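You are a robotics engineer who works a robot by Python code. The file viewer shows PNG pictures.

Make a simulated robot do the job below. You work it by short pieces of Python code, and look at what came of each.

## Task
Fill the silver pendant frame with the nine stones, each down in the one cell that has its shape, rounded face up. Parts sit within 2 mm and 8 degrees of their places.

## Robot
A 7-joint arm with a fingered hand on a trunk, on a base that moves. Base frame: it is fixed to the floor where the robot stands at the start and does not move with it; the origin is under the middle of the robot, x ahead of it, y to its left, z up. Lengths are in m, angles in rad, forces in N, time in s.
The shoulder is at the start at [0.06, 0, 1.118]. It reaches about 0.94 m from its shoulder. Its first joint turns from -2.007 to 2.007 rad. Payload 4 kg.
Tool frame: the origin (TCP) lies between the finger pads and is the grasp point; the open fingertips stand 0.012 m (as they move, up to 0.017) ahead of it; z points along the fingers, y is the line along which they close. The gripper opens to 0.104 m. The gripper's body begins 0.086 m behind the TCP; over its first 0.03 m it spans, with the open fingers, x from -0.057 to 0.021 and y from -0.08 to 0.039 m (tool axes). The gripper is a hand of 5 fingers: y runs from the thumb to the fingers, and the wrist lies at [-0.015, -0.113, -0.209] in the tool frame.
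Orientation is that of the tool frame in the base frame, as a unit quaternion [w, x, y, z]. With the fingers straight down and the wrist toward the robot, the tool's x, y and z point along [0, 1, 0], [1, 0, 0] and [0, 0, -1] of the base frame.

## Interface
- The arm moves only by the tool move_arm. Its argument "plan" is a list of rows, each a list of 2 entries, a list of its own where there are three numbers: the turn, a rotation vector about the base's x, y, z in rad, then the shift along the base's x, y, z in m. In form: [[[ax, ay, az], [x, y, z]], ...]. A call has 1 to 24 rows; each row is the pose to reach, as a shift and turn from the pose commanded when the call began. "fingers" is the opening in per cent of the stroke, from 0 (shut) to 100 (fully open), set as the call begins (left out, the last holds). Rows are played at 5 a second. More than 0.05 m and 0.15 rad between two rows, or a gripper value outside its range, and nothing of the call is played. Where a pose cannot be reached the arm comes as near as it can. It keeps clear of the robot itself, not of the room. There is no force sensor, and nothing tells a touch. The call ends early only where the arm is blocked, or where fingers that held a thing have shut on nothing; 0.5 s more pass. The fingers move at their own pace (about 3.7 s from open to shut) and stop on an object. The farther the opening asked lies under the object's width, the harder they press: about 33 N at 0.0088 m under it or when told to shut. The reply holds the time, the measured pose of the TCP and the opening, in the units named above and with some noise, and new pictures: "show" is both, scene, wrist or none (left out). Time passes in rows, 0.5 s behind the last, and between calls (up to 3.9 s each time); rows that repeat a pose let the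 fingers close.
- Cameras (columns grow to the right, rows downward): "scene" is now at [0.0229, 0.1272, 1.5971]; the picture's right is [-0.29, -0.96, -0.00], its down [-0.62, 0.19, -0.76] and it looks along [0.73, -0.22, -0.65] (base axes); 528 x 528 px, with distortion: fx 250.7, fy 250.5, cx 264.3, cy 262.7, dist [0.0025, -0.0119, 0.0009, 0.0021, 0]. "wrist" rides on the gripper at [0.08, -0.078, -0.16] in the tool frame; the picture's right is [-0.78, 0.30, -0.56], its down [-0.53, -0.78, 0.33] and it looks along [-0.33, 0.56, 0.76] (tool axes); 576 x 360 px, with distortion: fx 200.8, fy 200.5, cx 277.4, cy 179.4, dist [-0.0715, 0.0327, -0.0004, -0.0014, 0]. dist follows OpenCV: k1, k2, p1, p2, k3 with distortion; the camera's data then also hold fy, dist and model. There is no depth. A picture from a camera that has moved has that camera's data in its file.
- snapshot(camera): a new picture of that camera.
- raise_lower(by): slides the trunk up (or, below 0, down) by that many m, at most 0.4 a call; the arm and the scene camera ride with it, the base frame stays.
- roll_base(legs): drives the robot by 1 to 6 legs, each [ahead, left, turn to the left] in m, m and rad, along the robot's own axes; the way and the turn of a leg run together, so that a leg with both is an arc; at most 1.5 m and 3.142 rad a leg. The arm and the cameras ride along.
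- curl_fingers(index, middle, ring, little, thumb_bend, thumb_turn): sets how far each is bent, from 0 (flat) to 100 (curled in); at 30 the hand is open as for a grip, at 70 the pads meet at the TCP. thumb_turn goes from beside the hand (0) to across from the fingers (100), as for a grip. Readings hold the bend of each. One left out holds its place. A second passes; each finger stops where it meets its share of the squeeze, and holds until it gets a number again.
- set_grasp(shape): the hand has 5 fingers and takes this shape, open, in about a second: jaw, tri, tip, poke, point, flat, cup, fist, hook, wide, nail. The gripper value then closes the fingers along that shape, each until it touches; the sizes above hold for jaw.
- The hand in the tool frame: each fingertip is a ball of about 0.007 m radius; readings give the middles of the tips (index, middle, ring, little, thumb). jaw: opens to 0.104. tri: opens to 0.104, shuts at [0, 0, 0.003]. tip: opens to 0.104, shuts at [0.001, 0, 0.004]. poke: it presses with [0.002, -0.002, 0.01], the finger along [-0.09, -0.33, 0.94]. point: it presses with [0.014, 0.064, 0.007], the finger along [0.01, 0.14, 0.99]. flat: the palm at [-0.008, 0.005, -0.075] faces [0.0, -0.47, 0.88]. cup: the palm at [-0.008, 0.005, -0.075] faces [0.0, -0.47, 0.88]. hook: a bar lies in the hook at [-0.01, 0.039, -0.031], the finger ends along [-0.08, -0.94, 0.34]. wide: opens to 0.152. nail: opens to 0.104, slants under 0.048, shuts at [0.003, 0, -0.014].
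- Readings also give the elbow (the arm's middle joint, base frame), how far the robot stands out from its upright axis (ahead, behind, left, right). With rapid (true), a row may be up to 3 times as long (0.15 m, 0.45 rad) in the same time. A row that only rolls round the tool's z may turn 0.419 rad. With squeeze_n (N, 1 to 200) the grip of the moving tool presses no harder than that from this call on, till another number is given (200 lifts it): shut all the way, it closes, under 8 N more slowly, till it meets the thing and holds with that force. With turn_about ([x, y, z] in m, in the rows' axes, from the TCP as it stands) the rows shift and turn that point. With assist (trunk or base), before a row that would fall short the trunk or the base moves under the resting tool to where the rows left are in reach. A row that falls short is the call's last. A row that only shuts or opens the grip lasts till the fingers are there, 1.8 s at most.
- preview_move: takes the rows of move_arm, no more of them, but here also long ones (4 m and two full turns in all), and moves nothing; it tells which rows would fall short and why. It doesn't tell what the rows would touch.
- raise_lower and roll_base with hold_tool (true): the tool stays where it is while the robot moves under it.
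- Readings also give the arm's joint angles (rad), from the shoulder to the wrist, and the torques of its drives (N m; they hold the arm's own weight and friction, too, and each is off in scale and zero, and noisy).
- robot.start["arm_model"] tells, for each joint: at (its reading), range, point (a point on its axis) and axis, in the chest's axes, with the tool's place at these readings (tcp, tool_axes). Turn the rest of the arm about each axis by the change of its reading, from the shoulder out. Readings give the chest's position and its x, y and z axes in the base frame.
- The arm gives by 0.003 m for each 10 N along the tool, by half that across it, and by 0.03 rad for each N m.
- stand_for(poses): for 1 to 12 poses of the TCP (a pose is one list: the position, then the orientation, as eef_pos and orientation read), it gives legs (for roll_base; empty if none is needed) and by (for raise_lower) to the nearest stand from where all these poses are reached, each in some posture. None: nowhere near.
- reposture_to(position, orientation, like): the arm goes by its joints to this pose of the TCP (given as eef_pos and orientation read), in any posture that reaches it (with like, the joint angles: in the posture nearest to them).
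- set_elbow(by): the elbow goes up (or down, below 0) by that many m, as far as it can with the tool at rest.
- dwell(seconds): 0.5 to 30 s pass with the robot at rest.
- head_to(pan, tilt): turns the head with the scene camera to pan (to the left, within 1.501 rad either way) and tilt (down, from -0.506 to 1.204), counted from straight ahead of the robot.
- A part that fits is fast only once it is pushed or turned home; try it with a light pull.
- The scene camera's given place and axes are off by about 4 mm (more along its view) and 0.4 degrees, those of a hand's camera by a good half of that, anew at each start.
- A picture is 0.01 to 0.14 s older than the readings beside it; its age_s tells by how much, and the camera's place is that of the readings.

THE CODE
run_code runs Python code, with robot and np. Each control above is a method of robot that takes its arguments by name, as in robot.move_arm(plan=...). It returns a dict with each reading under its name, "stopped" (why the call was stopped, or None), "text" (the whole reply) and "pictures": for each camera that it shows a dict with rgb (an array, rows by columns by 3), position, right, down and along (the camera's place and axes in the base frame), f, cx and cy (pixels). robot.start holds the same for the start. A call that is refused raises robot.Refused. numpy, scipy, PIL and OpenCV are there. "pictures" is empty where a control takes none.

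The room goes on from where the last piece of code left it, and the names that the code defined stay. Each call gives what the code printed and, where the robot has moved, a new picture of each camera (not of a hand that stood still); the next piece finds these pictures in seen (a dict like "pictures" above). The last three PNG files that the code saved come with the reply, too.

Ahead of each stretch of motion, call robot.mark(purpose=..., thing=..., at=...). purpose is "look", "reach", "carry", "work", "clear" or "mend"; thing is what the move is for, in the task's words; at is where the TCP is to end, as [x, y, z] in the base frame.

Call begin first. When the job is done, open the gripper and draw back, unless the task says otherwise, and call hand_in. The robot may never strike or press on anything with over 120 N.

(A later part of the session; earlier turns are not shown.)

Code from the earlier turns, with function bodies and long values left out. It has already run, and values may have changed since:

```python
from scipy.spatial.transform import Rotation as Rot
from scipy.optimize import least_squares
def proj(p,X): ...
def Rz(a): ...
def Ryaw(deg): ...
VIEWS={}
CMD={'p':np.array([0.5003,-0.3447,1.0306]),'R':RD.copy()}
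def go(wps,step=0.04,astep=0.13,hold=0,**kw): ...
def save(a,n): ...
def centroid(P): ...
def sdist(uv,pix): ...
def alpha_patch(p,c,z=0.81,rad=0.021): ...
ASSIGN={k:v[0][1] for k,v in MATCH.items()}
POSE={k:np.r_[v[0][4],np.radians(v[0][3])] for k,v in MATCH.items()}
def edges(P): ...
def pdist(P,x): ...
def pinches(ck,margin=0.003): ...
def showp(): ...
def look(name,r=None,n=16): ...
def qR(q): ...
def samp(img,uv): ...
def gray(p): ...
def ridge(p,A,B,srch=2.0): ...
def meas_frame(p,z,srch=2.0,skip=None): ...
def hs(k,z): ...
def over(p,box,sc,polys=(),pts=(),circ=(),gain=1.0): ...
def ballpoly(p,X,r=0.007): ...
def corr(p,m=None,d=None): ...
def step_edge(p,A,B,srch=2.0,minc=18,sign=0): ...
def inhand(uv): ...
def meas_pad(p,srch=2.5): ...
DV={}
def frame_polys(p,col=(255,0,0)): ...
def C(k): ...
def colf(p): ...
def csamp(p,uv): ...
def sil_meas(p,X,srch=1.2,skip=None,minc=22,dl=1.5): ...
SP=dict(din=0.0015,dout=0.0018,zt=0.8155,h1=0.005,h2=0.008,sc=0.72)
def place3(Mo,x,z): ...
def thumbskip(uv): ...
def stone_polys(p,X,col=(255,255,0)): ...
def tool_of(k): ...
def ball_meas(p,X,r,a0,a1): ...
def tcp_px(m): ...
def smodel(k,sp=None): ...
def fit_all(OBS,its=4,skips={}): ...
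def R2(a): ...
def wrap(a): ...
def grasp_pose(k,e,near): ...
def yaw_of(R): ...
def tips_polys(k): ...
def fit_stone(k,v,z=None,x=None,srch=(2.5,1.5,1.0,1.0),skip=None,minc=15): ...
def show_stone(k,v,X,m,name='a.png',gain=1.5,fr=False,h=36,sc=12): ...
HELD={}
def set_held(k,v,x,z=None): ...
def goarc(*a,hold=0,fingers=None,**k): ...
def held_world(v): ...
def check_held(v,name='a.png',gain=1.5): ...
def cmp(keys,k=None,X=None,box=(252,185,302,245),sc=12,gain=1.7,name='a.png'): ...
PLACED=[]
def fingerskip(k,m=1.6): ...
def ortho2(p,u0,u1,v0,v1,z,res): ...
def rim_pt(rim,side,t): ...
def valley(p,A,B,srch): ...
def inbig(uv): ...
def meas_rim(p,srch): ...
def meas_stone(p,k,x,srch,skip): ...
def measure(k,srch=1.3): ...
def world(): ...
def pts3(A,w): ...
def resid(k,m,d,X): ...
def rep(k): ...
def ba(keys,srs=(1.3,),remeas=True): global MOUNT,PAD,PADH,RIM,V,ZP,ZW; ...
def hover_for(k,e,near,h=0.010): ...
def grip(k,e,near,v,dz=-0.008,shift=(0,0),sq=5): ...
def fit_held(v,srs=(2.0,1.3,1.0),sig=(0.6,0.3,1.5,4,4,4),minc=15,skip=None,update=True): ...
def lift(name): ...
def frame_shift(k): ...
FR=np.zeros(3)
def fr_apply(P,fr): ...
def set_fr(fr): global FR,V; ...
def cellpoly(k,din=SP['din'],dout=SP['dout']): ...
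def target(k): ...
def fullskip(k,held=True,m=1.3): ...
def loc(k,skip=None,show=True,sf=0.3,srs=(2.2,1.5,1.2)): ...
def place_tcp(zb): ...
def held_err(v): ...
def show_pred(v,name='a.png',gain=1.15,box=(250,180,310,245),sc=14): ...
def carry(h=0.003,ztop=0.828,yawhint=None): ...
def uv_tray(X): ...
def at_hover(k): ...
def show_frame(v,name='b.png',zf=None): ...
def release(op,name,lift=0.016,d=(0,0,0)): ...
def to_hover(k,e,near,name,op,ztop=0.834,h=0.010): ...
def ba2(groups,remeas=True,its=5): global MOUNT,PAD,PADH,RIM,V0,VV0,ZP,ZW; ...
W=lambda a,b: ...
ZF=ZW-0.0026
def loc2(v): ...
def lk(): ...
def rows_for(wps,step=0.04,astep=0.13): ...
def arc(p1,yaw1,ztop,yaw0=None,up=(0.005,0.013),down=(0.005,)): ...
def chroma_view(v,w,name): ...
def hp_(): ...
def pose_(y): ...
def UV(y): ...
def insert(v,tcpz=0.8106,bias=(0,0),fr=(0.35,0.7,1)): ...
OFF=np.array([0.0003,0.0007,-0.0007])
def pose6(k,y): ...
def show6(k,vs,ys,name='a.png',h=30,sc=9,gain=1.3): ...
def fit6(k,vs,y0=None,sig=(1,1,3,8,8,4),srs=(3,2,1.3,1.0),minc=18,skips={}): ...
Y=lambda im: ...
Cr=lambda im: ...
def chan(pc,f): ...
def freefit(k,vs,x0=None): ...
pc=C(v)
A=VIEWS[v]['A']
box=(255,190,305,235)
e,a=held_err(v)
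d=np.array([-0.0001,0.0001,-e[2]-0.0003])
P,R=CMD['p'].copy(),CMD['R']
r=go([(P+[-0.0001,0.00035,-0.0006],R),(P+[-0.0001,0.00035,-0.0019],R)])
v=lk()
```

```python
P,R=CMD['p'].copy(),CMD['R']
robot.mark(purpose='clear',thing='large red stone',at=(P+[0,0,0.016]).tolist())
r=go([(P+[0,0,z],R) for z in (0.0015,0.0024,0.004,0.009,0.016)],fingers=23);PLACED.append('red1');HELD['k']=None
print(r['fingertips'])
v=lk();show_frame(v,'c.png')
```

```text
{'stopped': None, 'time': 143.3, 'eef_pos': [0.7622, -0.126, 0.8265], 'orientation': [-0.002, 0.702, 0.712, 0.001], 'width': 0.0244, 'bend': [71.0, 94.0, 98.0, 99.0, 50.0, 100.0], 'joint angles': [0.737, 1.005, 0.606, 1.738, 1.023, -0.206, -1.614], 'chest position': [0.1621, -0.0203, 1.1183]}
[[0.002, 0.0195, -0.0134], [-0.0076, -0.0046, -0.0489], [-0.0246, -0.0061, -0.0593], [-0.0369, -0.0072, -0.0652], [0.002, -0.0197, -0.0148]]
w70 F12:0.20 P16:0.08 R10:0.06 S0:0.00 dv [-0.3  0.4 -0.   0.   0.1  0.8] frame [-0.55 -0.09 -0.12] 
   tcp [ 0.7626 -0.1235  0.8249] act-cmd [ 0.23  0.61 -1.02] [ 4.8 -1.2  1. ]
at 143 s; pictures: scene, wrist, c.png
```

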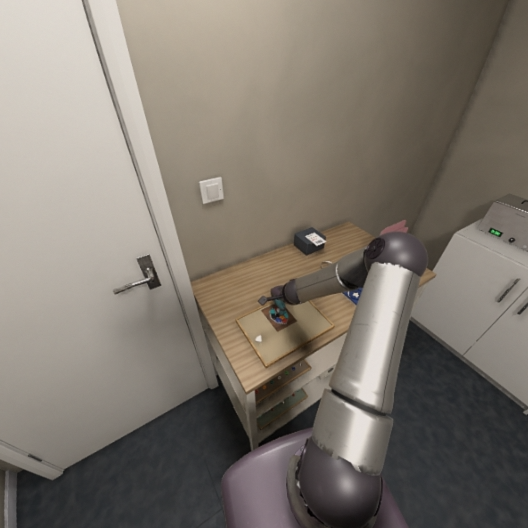

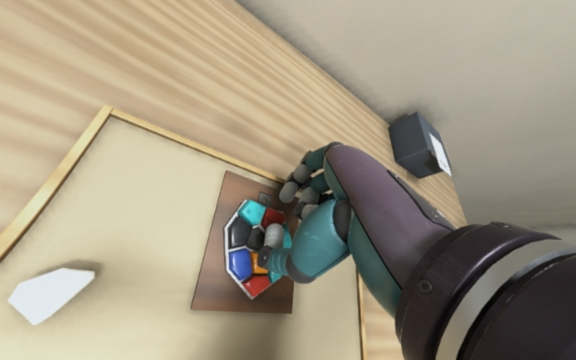

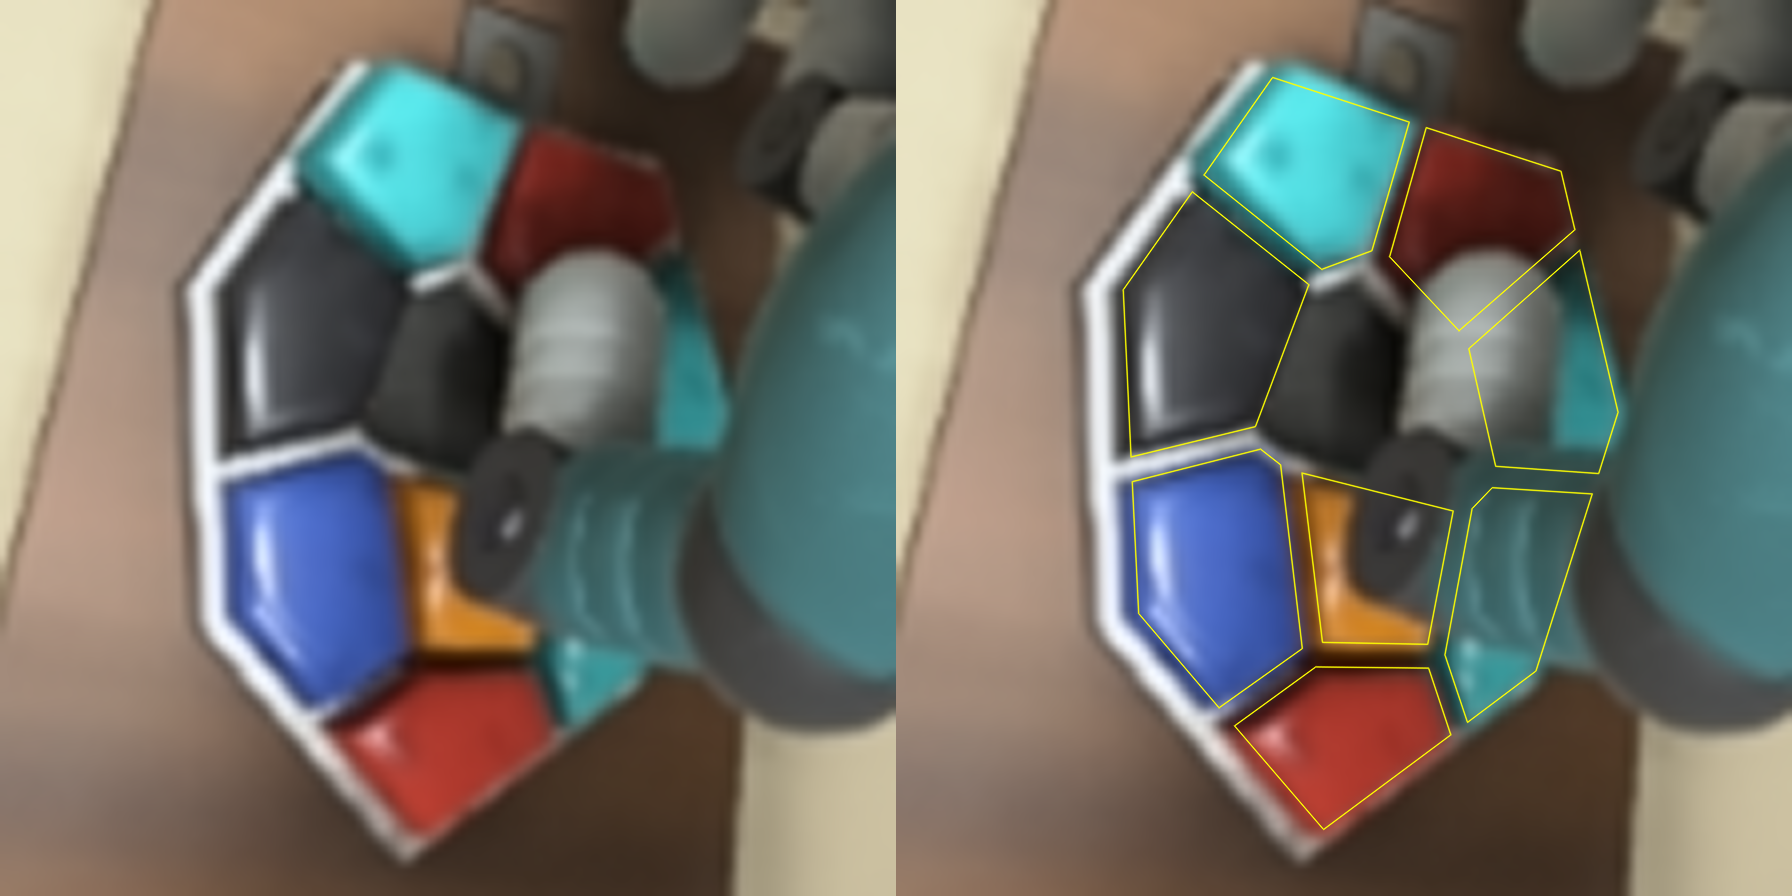

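```python
def pose6(k,y,v=None):
    fr=VIEWS[v]['fr'] if v else FR;t=np.r_[fr_apply(centroid(cellpoly(ASSIGN[k])),fr),np.radians(fr[2])]
    Mo=MODEL[k];R=Rot.from_rotvec(np.radians(y[3:])).as_matrix()@Rz(t[2]);return Mo@R.T+np.r_[t[:2],ZF]+np.array(y[:3])*1e-3
MODEL={k:smodel(k) for k in ASSIGN}
def far_only(k,y,v,m):
    # keep points whose nearest hull edge belongs to the shoulder ring
    pc=C(v);uv=proj(pc,pose6(k,y,v));n=len(uv)//3
    return m[np.abs(sdist(uv,m)-sdist(uv[n:],m))<0.05] if len(m) else m
def fit6(k,vs,y0=None,sig=(1.5,1.5,3,8,8,6),srs=(3,2,1.3,1.0),minc=18):
    y=np.zeros(6) if y0 is None else np.array(y0,float);cs={v:C(v) for v in vs}
    for sr in srs:
        ms={v:far_only(k,y,v,sil_meas(cs[v],pose6(k,y,v),sr,fingerskip(v),minc)) for v in vs};vv=[v for v in vs if len(ms[v])]
        R=least_squares(lambda y:np.concatenate([sdist(proj(cs[v],pose6(k,y,v)),ms[v])/.3 for v in vv]+[y/np.array(sig)]),y,loss='soft_l1');y=R.x
    e=R.fun[:-6]*.3;X=pose6(k,y);n=len(X)//3
    print(k,y.round(2),[len(m) for m in ms.values()],'mean %.2f sd %.2f'%(e.mean(),e.std()),'base z',((X[:n,2]-ZF)*1e3).round(1));return y,ms
def show6(k,vs,y,ms=None,name='a.png',h=30,sc=9,gain=1.2):
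    ims=[]
    for v in vs:
        pc=C(v);c=proj(pc,pose6(k,np.zeros(6),v)).mean(0).astype(int);c=np.clip(c,h,[575-h,359-h]);box=(c[0]-h,c[1]-h,c[0]+h,c[1]+h)
        ims.append(over(pc,box,sc,stone_polys(pc,pose6(k,np.array(y,float),v))[:2],[(u,(255,0,0)) for u in ms[v]] if ms else (),gain=gain))
    while len(ims)%3: ims.append(ims[0]*0)
    save(np.vstack([np.hstack(ims[i:i+3]) for i in range(0,len(ims),3)]),name)
vs=['w62','w63','w64','w66','w67','w70']
y,ms=fit6('tq1',vs,[0.7,1.0,2,0,0,-4]);show6('tq1',vs,y,ms)
X=pose6('tq1',y);print(((X-pose6('tq1',np.zeros(6)))*1e3).round(1)[:10])
```

```text
tq1 [ 0.42  0.95  2.99  0.7   6.07 -2.3 ] [18, 40, 39, 34, 21, 21] mean 0.08 sd 0.50 base z [2.4 1.7 3.4 4.  3.9]
[[0.8 0.7 2.4]
 [0.  0.5 1.7]
 [0.  1.2 3.4]
 [0.3 1.4 4. ]
 [0.9 1.2 3.9]
 [1.4 0.6 2.3]
 [0.7 0.4 1.7]
 [0.7 1.1 3.4]
 [0.9 1.3 4. ]
 [1.6 1.1 3.9]]
at 143 s; pictures: a.png
```

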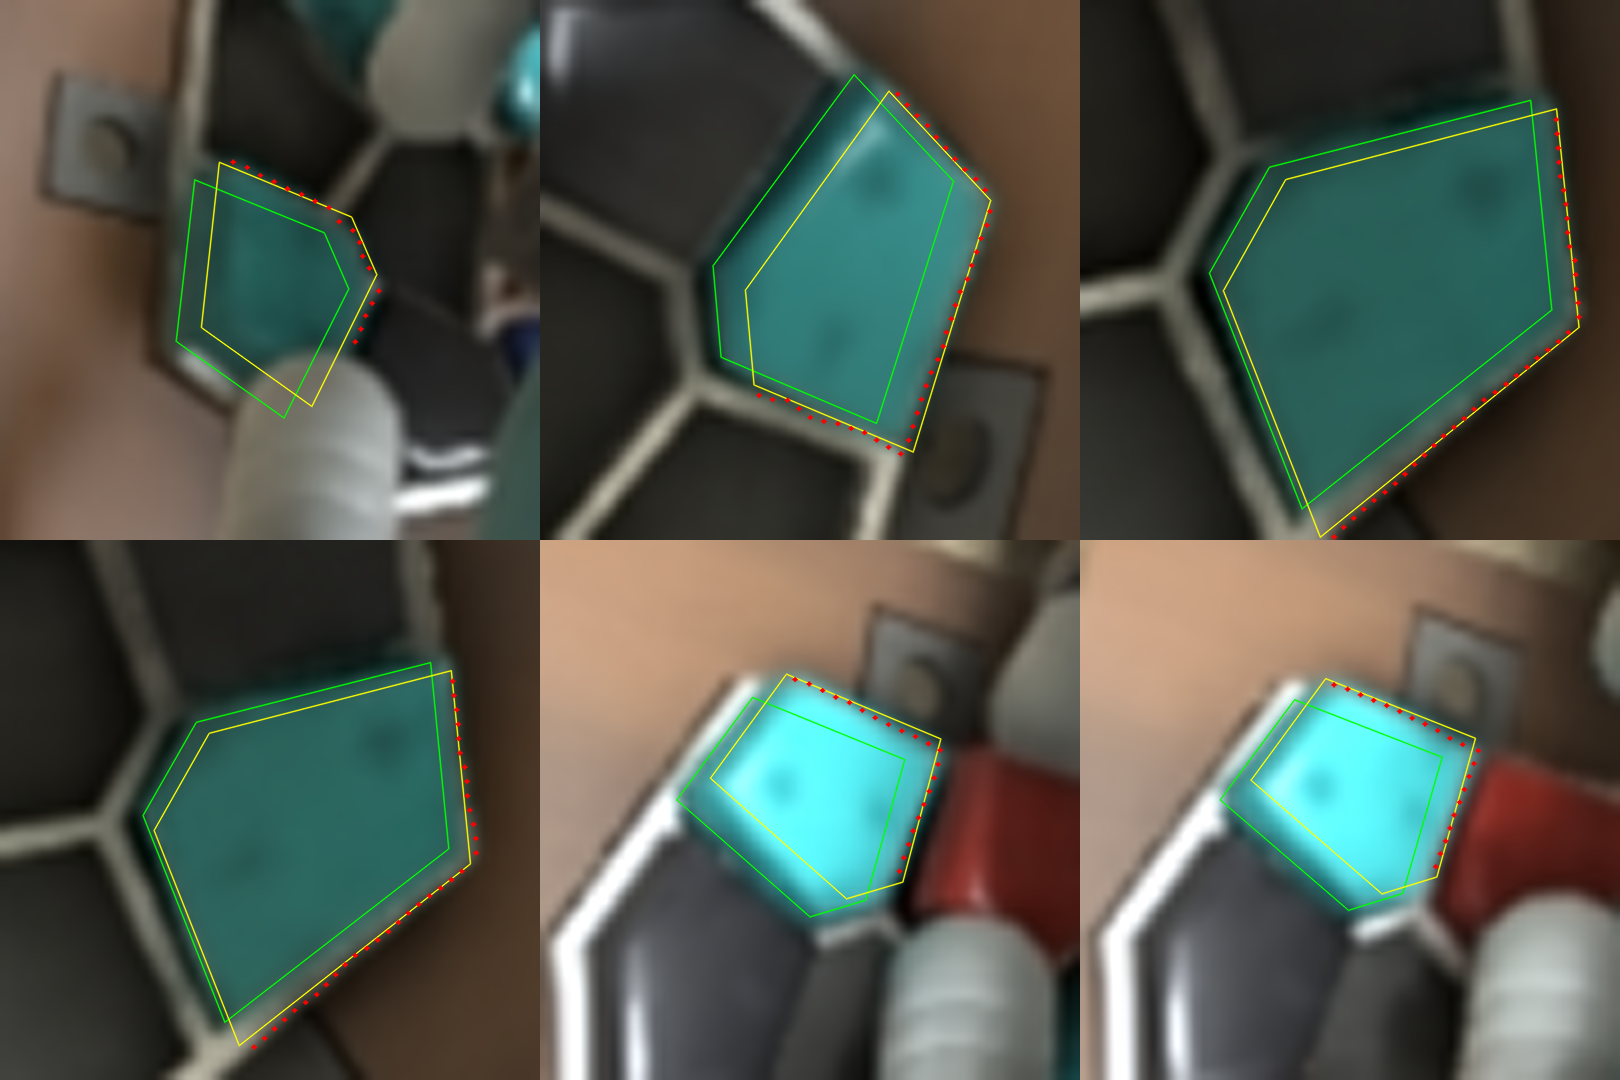

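```python
from scipy.ndimage import gaussian_filter,map_coordinates
def spot(v,uv,s=1.5,rad=2.5):
    im=VIEWS[v]['img'].astype(float)@[.3,.5,.2];g=gaussian_filter(im,s*0.6)-gaussian_filter(im,s*1.4)
    o=np.arange(-rad,rad+.01,.05);U,W=np.meshgrid(uv[0]+o,uv[1]+o);val=map_coordinates(g,[W,U],order=3);i=np.unravel_index(val.argmin(),val.shape);return np.array([U[i],W[i]]),val[i]
def boxc(v,k='tq1',h=30):
    c=proj(C(v),pose6(k,np.zeros(6),v)).mean(0).astype(int);return np.clip(c,h,[575-h,359-h])-h
guess={'w63':[(875-540,185),(833-540,342)],'w64':[(1485-1080,185),(1318-1080,322)],'w66':[(385,740-540),(243,862-540)],'w67':[(782-540,787-540),(882-540,812-540)],'w70':[(1320-1080,787-540),(1415-1080,812-540)]}
obs={}
for v_,g_ in guess.items():
    obs[v_]=[spot(v_,boxc(v_)+np.array(q)/9-.5,2.2 if v_ in('w64','w66') else 1.4,1.5)[0] for q in g_];print(v_,[(o_-(boxc(v_)+np.array(q)/9-.5)).round(1) for o_,q in zip(obs[v_],g_)])
cA=centroid(cellpoly('A'))
def fpt(q,v_): return np.r_[fr_apply(cA+q[:2]*1e-3,VIEWS[v_]['fr']),ZF+q[2]*1e-3]
S3=[]
for i in (0,1):
    R=least_squares(lambda q:np.concatenate([proj(C(v_),fpt(q,v_)[None])[0]-obs[v_][i] for v_ in obs]),[0,0,9.]);print(R.x.round(2),R.fun.round(2));S3.append(R.x)
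ims=[]
vf=['w13','w18','w21','w29','w37','w38','w50','w23']
for v_ in vf:
    pc=C(v_);X=place3(smodel('tq1'),POSE['tq1'],SP['zt']);c=proj(pc,X).mean(0).astype(int);h=25;c=np.clip(c,h,[575-h,359-h]);box=(c[0]-h,c[1]-h,c[0]+h,c[1]+h)
    sp=place3(np.array([[s[0]-.6,s[1]-.8,8.5] for s in S3])*1e-3,POSE['tq1'],SP['zt'])
    ims.append(over(pc,box,8,(),[(u,(255,0,0)) for u in proj(pc,sp)],gain=1.0))
save(np.vstack([np.hstack(ims[:4]),np.hstack(ims[4:])]),'a.png')
```

```text
w63 [array([ 0.1, -1. ]), array([ 0.2, -0.2])]
w64 [array([-0.3,  0.7]), array([ 1.5, -0.1])]
w66 [array([-0.1,  0.6]), array([ 0.7, -0.1])]
w67 [array([-0.1, -0.1]), array([-0.6, -0.1])]
w70 [array([-0.1,  0. ]), array([-0.4, -0.1])]
[-3.11  6.52 10.64] [ 0.15  0.84  0.12 -0.09 -0.   -0.24 -0.31 -0.01 -0.34 -0.03]
[ 0.48 -4.11  9.47] [ 0.12 -0.05  0.01  0.23  0.03 -0.18  0.01  0.25 -0.02  0.01]
at 143 s; pictures: a.png
```

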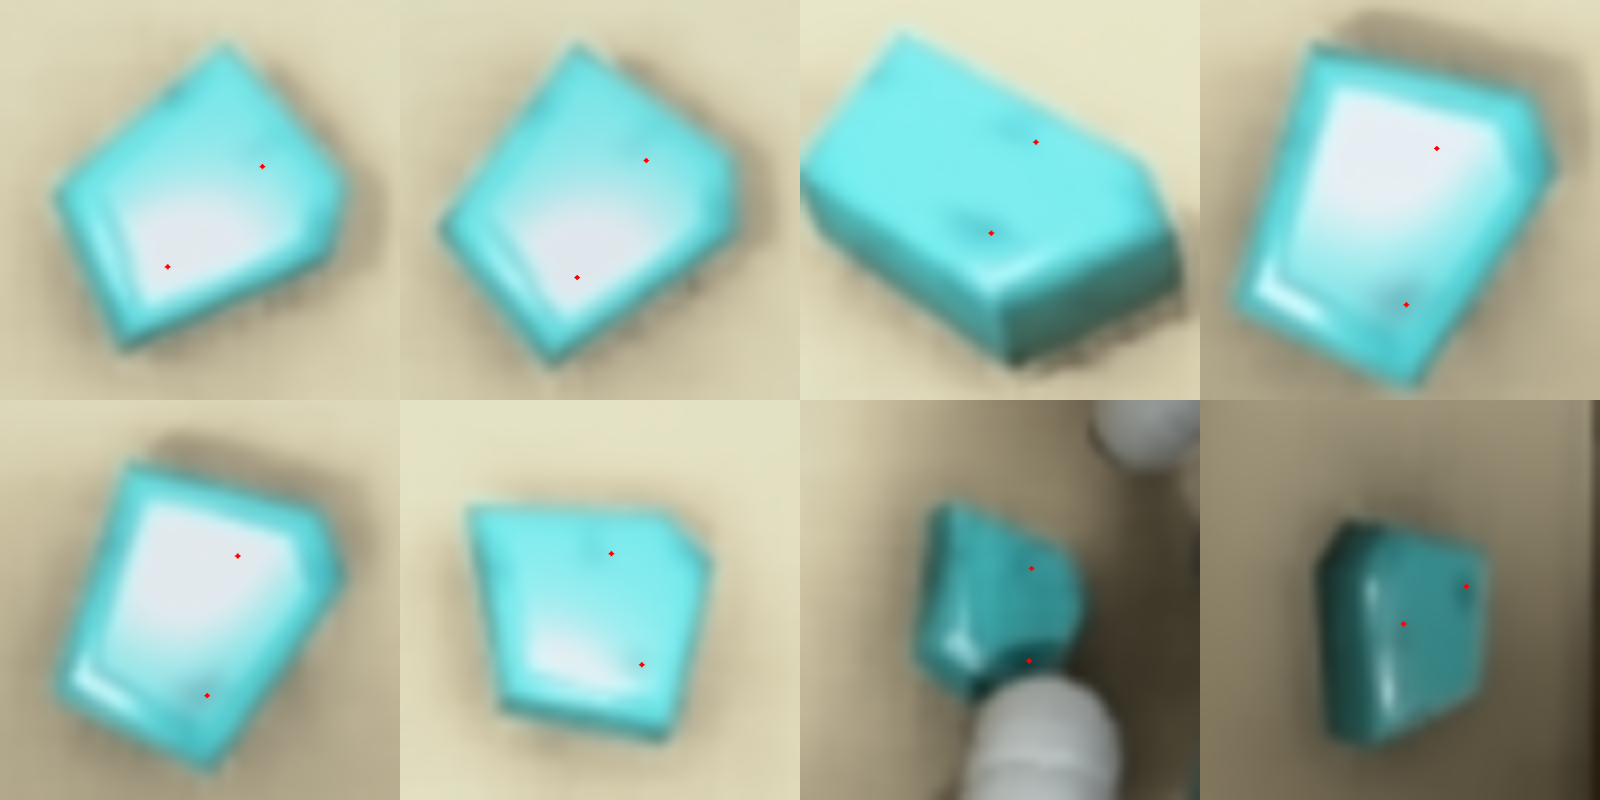

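```python
def fbox(v_):
    X=place3(smodel('tq1'),POSE['tq1'],SP['zt']);c=proj(C(v_),X).mean(0).astype(int);return np.clip(c,25,[550,334])-25
G=[{'w21':(170,220),'w29':(193,295),'w37':(195,285),'w23':(265,195)},{'w21':(215,128),'w13':(258,140),'w18':(252,135),'w38':(190,148),'w50':(213,165)}]
for i in (0,1):
    ob={v_:spot(v_,fbox(v_)+np.array(q)/8-.5,1.6,1.0)[0] for v_,q in G[i].items()}
    R=least_squares(lambda q:np.concatenate([proj(C(v_),place3((q[None]+[-0.36*-1,-0.35,0])*1e-3,POSE['tq1'],SP['zt']))[0]-ob[v_] for v_ in ob]),[0,0,8.]);print('flat',R.x.round(2),R.fun.round(1),'now',S3[i].round(2),'diff',(S3[i]-R.x).round(2))
# chroma-only outline fit
def chroma_view(v_):
    q=dict(C(v_));im=VIEWS[v_]['img'].astype(float);c=np.clip(im[...,1]-im[...,0],0,None)*2;q['img']=np.repeat(c[...,None],3,2)/1.73;q.pop('cf',None);return q
cs={v_:chroma_view(v_) for v_ in vs};y=np.array([0.7,0.8,1.5,5,0,-4.]);sig=np.array([1.5,1.5,3,8,8,6]);k='tq1'
for sr in (2.5,1.5,1.2):
    ms={v_:far_only(k,y,v_,sil_meas(cs[v_],pose6(k,y,v_),sr,fingerskip(v_),15)) for v_ in vs}
    R=least_squares(lambda y:np.concatenate([sdist(proj(cs[v_],pose6(k,y,v_)),ms[v_])/.3 for v_ in vs]+[y/sig]),y,loss='soft_l1');y=R.x
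e=R.fun[:-6]*.3;print(y.round(2),e.mean(),e.std());print(((pose6(k,y)-pose6(k,np.zeros(6)))*1e3).round(1)[:10]);show6('tq1',vs,y,ms)
```

```text
flat [-3.29  5.88  8.29] [ 0.5 -0.1 -0.3  0.1 -0.2  0.   0.1  0.1] now [-3.11  6.52 10.64] diff [0.18 0.64 2.36]
flat [ 1.04 -4.94  8.31] [ 0.1  0.1  0.1  0.3 -1.   0.4  0.2 -0.8  0.1 -0.6] now [ 0.48 -4.11  9.47] diff [-0.56  0.84  1.17]
[ 0.24  1.64  3.07 11.08 -3.46 -3.91] 0.02917809522716389 0.232635507173219
[[ 0.8  0.9  5.2]
 [-0.3  1.   2. ]
 [-0.4  2.2  0.8]
 [-0.1  2.5  1.5]
 [ 1.   2.   4.9]
 [ 0.3 -0.3  5.1]
 [-0.8 -0.3  1.9]
 [-0.8  1.   0.7]
 [-0.5  1.3  1.3]
 [ 0.5  0.7  4.8]]
at 143 s; pictures: a.png
```

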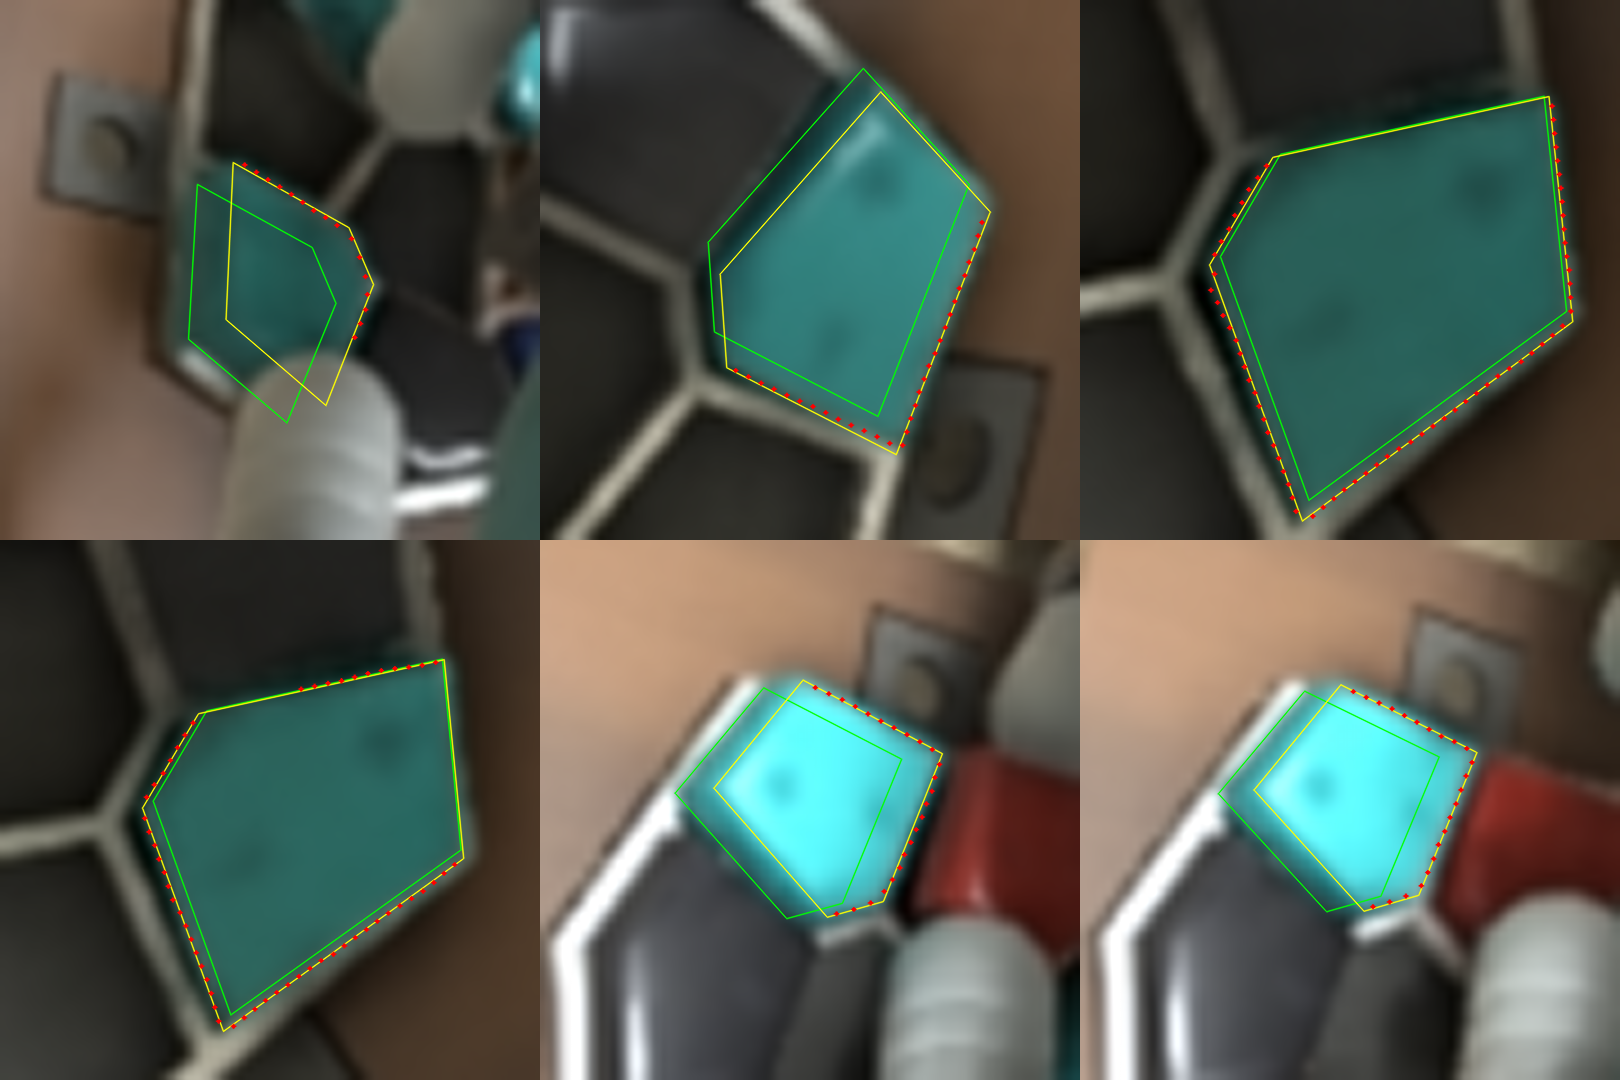

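```python
PA=np.array([fr_apply(q,FR) for q in cellpoly('A')]);a_,b_=PA[0],PA[4];t_=(a_-b_)/np.linalg.norm(a_-b_);n_=np.array([-t_[1],t_[0]]);mid=(a_+b_)/2-t_*0.0005
dirn=np.array([0.36,0.933]);zc=0.829
end=mid+n_*0.0028;start=end+dirn*0.0062
R=Ryaw(-1);tip=np.array([0.0016,0.0195,-0.0137]);off=np.array([-0.0004,0.0005,-0.0003])
T=lambda q,z:np.r_[q,z]-R@tip-off
th=(T(end,zc)+off+R@[0.002,-0.0197,-0.0148]);print(n_,end,'thumb',th,{s:round(float(sdist(cellpoly(ASSIGN[s])*1e3,th[None,:2]*1e3)[0]),1) for s in ('blue','black')})
robot.mark(purpose='mend',thing='near turquoise stone',at=T(end,zc).tolist())
p0=CMD['p'].copy();s1=T(start,zc+0.006)
wps=[(np.r_[(p0+(s1-p0)*.35)[:2],p0[2]+0.001],R),(np.r_[(p0+(s1-p0)*.8)[:2],p0[2]],R),(s1,R),(T(start,zc+0.001),R),(T(end+dirn*0.0042,zc),R),(T(end+dirn*0.0026,zc),R),(T(end+dirn*0.0012,zc),R),(T(end,zc),R)]
r=go(wps);print(r['joint torques'])
v=lk();show_frame(v,'c.png');tp,Rt=tool_of(v);q=tp+Rt@tip;print('ball',q,'offset',(q[:2]-mid)@n_)
```

```text
[0.1557 0.9878] [ 0.7561 -0.091 ] thumb [ 0.7169 -0.0899  0.8301] {'blue': 8.9, 'black': 8.9}
{'stopped': None, 'time': 145.3, 'eef_pos': [0.7371, -0.0932, 0.8159], 'orientation': [-0.002, 0.713, 0.701, 0.002], 'width': 0.0239, 'bend': [71.0, 93.0, 95.0, 96.0, 50.0, 100.0], 'joint angles': [0.799, 1.056, 0.74, 1.852, 0.88, -0.391, -1.492], 'chest position': [0.1616, -0.0201, 1.1185]}
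[-1.02, -15.01, 4.52, -3.75, -0.23, -0.22, -0.12]
w71 F0:0.00 P7:0.11 R12:0.11 S0:0.00 dv [-1.1  0.4  0.1  0.1  0.1  0.5] frame [-0.55 -0.09 -0.12] 
   tcp [ 0.7368 -0.0915  0.8151] act-cmd [-0.2   1.27 -0.51] [3.8 0.4 2.3]
ball [ 0.7563 -0.0902  0.8288] offset 0.0035832464429093485
at 145 s; pictures: scene, wrist, c.png
```

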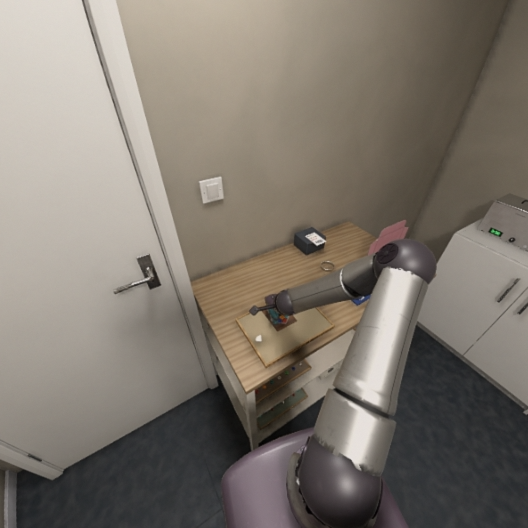

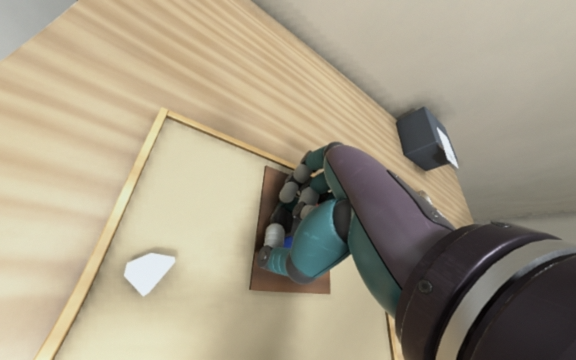

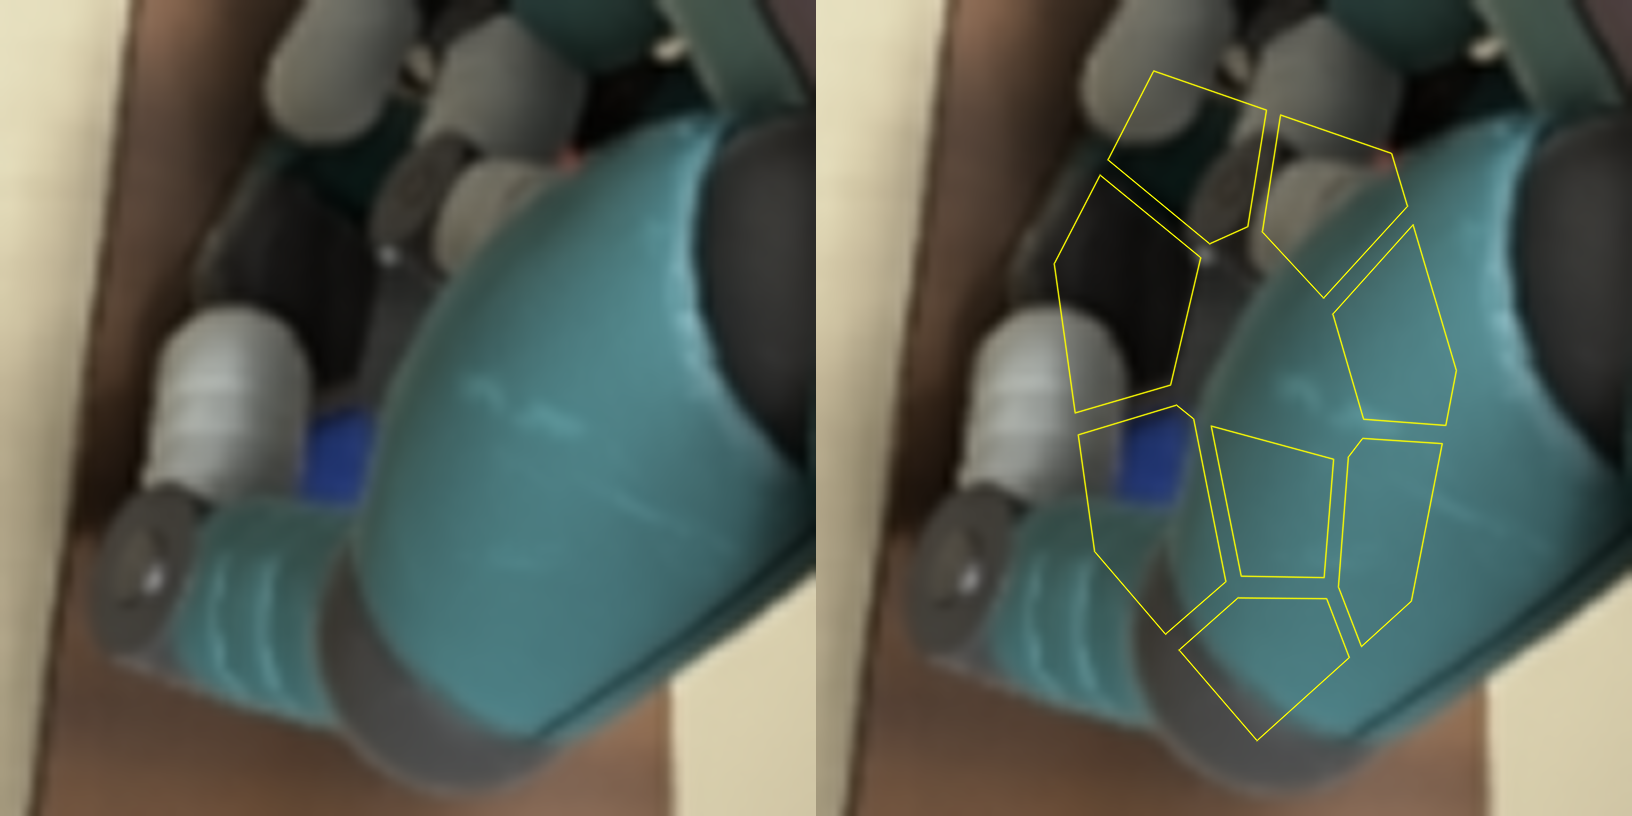

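```python
pc=C(v);box=(270,178,315,223)
q=dict(pc);q['img']=255*(pc['img']/255.)**0.55*1.5
save(np.hstack([over(q,box,12),over(q,box,12,frame_polys(pc)+stone_polys(pc,pose6('tq1',np.zeros(6)))[:2]+tips_polys(v)),over(q,box,12,frame_polys(pc)+stone_polys(pc,pose6('tq1',np.array([0.24,1.5,2.0,8,-1,-3.9])))[:2])]),'a.png')
```

```text
at 145 s; pictures: a.png
```

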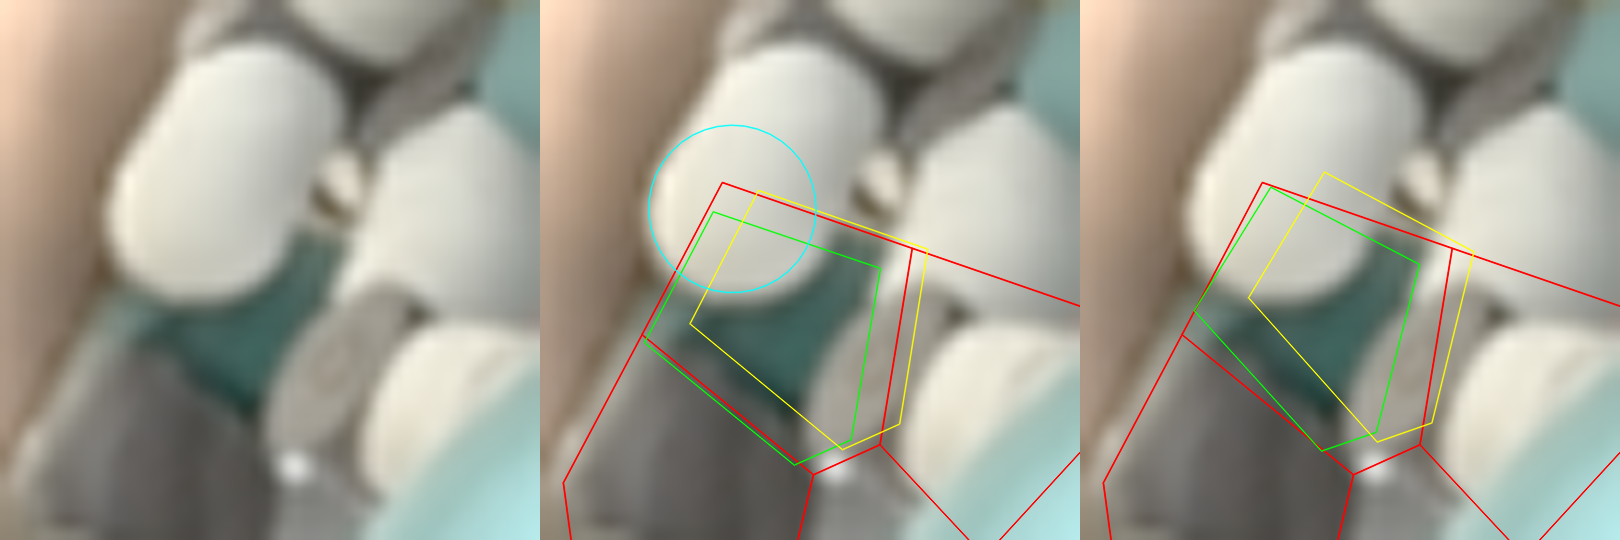

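```python
k,e,near='white',(1,4),63
OFF[:]=[-0.0007,0.0001,-0.0005]
hp,yaw,g=hover_for(k,e,near,0.010);print(hp,yaw,g['width'])
robot.mark(purpose='reach',thing='white stone',at=[hp[0],hp[1],0.806])
P,R=CMD['p'].copy(),CMD['R']
wps=[(P+[-0.0002,-0.0007,0],R)]+arc(hp-OFF,yaw,0.834,up=(0.004,0.011),down=())
r=go(wps,step=0.049,astep=0.149,fingers=28);print(r['fingertips'],r['joint torques'])
v,x=at_hover(k)
```

```text
[ 0.6648 -0.0217  0.8228] 63.43640114686336 0.017656761614549946
{'stopped': None, 'time': 148.4, 'eef_pos': [0.6655, -0.0224, 0.8243], 'orientation': [0.001, 0.231, 0.973, -0.001], 'width': 0.0303, 'bend': [70.0, 93.0, 95.0, 96.0, 50.0, 100.0], 'joint angles': [0.688, 0.948, 0.534, 1.824, 0.539, 0.426, -1.967], 'chest position': [0.1617, -0.02, 1.119]}
[[0.0026, 0.0226, -0.0137], [-0.0077, -0.004, -0.0479], [-0.0251, -0.0069, -0.0552], [-0.0372, -0.0086, -0.0613], [0.0023, -0.0235, -0.0153]] [-1.85, -14.08, 3.89, -4.07, 0.23, 0.35, -0.01]
w72 F14:0.10 P5:0.12 R3:0.04 S0:0.00 dv [-0.8  0.9 -1.1  0.2  0.   0.3] frame [-0.58 -0.18 -0.11] 
   tcp [ 0.6652 -0.0213  0.8228] act-cmd [-0.26  0.47 -0.48] [-4.4 -0.5 -2.3]
white w72 n 41 mean -0.41 sd 0.40 [ 0.6606 -0.0194] rot 63.6
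was [ 0.6608 -0.0208] 65.68938711572827
at 148 s; pictures: scene, wrist, a.png, b.png
```

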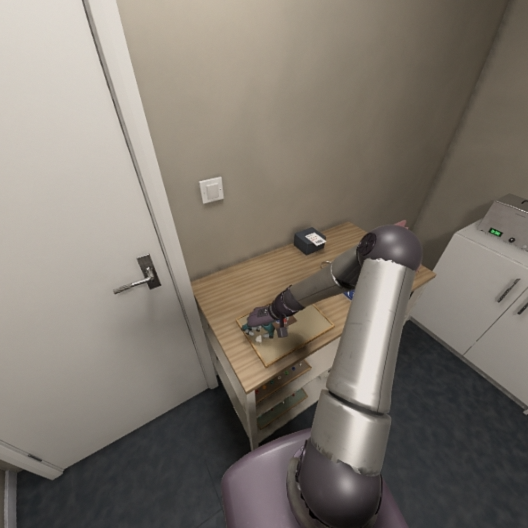

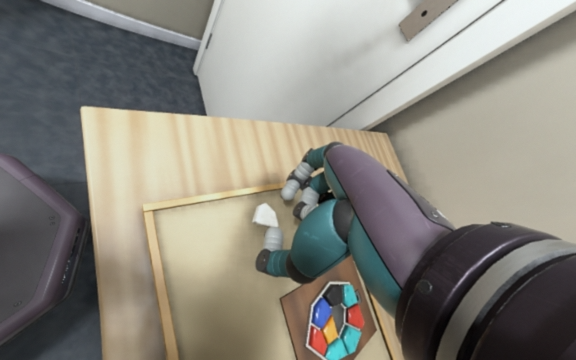

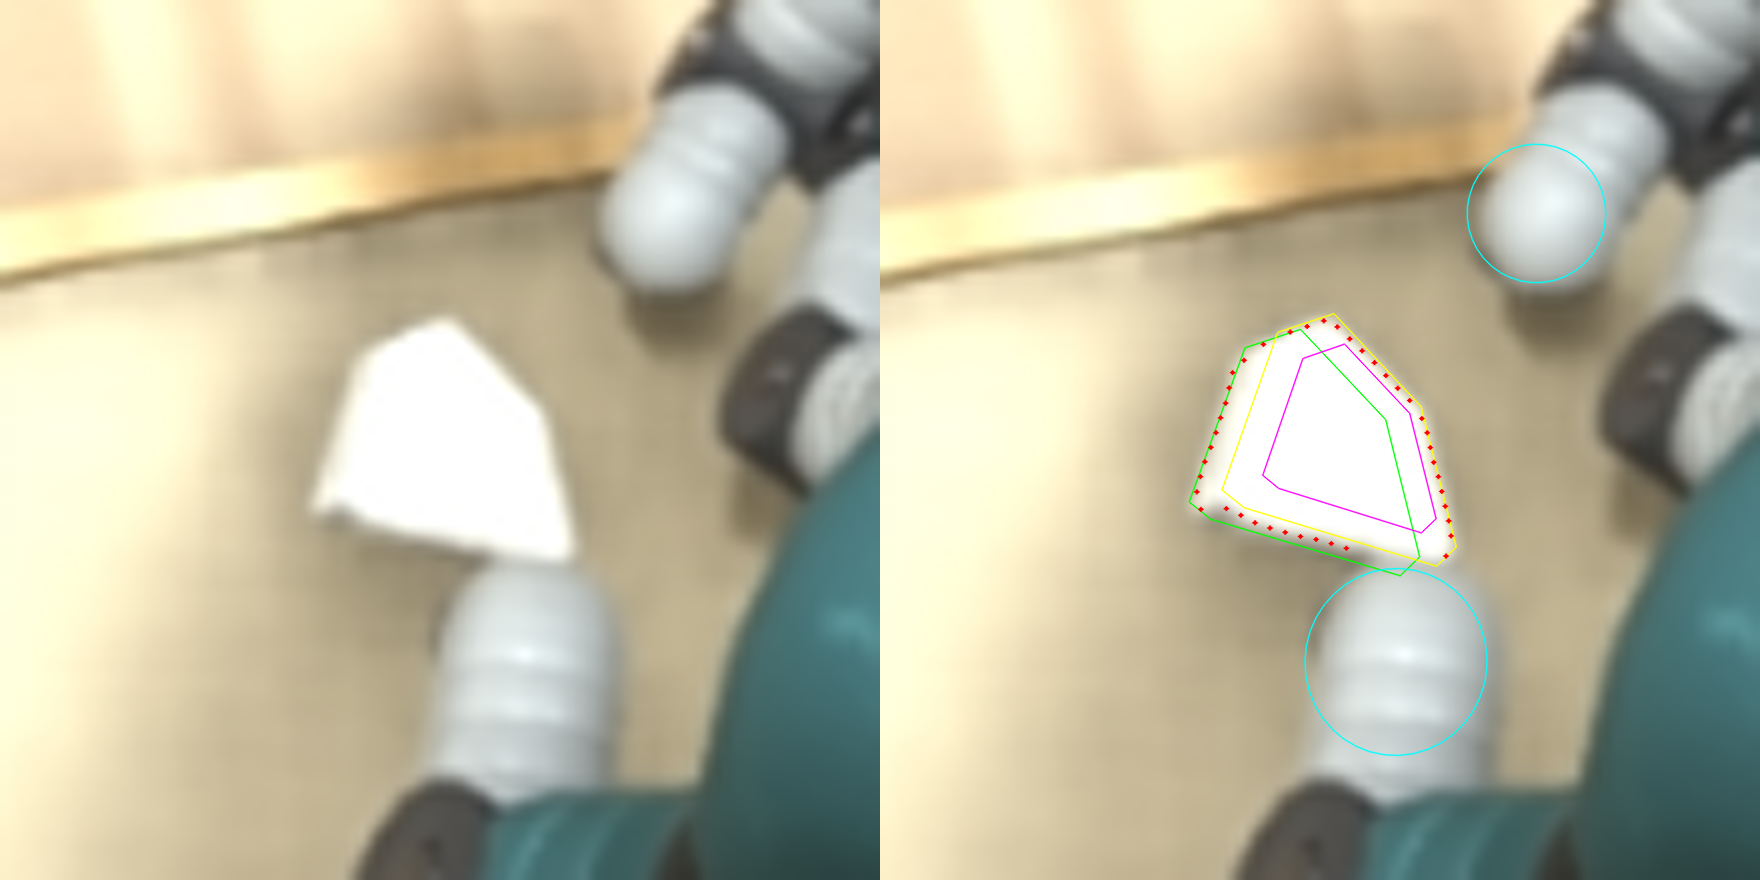

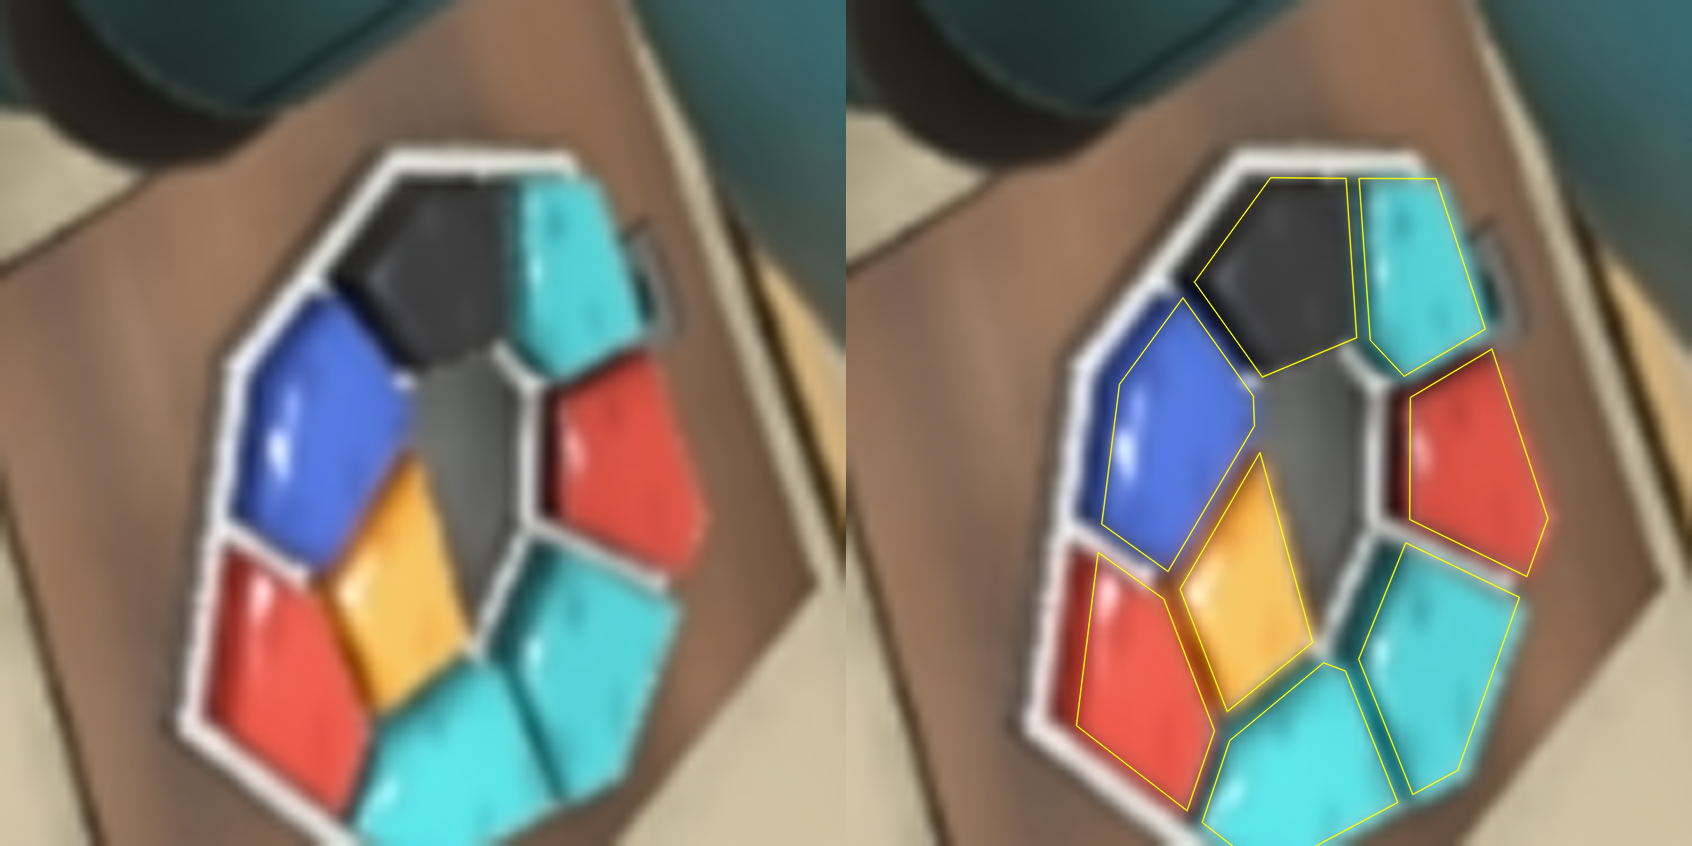

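```python
k='white';x=np.array([0.6607,-0.0200,np.radians(64.5)]);vsW=[]
for v_ in ['w8','w13','w18','w23','w25','w26','w27','w28','w29','w37','w38','w41','w43','w44','w47','w49','w50','w52','w56','w62','w63','w64','w66','w67','w70','w71','w72']:
    if v_ not in DV: continue
    uv=proj(C(v_),place3(smodel(k),x,SP['zt']))
    if uv.min()>3 and uv[:,0].max()<572 and uv[:,1].max()<356 and not fingerskip(v_)(uv.mean(0)): vsW.append(v_)
print(vsW)
P0=cellpoly('H');c0=centroid(P0);n=len(P0);print(P0,len(P0))
NN=[];
for i in range(n):
    a,b=P0[i],P0[(i+1)%n];t=(b-a)/np.linalg.norm(b-a);nn=np.array([t[1],-t[0]]);NN.append(nn*np.sign(nn@(a-c0)))
def MW(y):
    P=P0+y[:2*n].reshape(n,2)*1e-3;c=centroid(P);h1=SP['h1']+y[2*n]*1e-3
    return np.vstack([np.c_[(P-c)*sc+c-c0,np.full(n,h)] for h,sc in ((0,1),(h1,1),(h1+0.0015,.74))])
def farm(pc,X,m):
    uv=proj(pc,X);nn=len(uv)//3;return m[np.abs(sdist(uv,m)-sdist(uv[nn:],m))<0.3] if len(m) else m
cs={v_:C(v_) for v_ in vsW};y=np.zeros(2*n+4)
XW=lambda y:place3(MW(y),x+y[-3:]*[1e-3,1e-3,np.pi/180],SP['zt'])
sg=np.r_[[.5]*(2*n),.15,5,5,10]
for sr in (2.5,1.5,1.2):
    ms={v_:farm(cs[v_],XW(y),sil_meas(cs[v_],XW(y),sr,fingerskip(v_),18)) for v_ in vsW}
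    R=least_squares(lambda y:np.concatenate([sdist(proj(cs[v_],XW(y)),ms[v_])/.3 for v_ in vsW if len(ms[v_])]+[y/sg]),y,loss='soft_l1');y=R.x
e=R.fun[:-len(y)]*.3;print('sd',e.std(),'h',y[2*n].round(2),'pose',y[-3:].round(2));D=y[:2*n].reshape(n,2)
print('edge excess',[[round(D[i]@NN[i],2),round(D[(i+1)%n]@NN[i],2)] for i in range(n)]);yW=y.copy()
ims=[]
for v_ in vsW[-12:]:
    pc=cs[v_];c=proj(pc,XW(y)).mean(0).astype(int);h=32;c=np.clip(c,h,[575-h,359-h]);box=(c[0]-h,c[1]-h,c[0]+h,c[1]+h)
    ims.append(over(pc,box,7,stone_polys(pc,XW(y))[:2],[(u,(255,0,0)) for u in ms[v_]],gain=.85))
save(np.vstack([np.hstack(ims[i:i+4]) for i in (0,4,8)]),'a.png')
```

```text
['w13', 'w18', 'w26', 'w27', 'w28', 'w29', 'w37', 'w38', 'w41', 'w43', 'w44', 'w50', 'w52', 'w62', 'w63', 'w64', 'w66', 'w70', 'w71', 'w72']
[[ 0.7453 -0.1112]
 [ 0.7502 -0.1159]
 [ 0.7466 -0.1282]
 [ 0.7356 -0.1369]
 [ 0.7328 -0.1355]
 [ 0.7283 -0.1146]
 [ 0.7287 -0.112 ]] 7
sd 0.23390570251073728 h 0.39 pose [-0.32 -0.12  0.02]
edge excess [[np.float64(0.01), np.float64(0.05)], [np.float64(0.08), np.float64(0.24)], [np.float64(0.28), np.float64(0.19)], [np.float64(0.09), np.float64(-0.0)], [np.float64(0.06), np.float64(0.16)], [np.float64(0.28), np.float64(0.02)], [np.float64(0.0), np.float64(0.07)]]
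at 148 s; pictures: a.png
```

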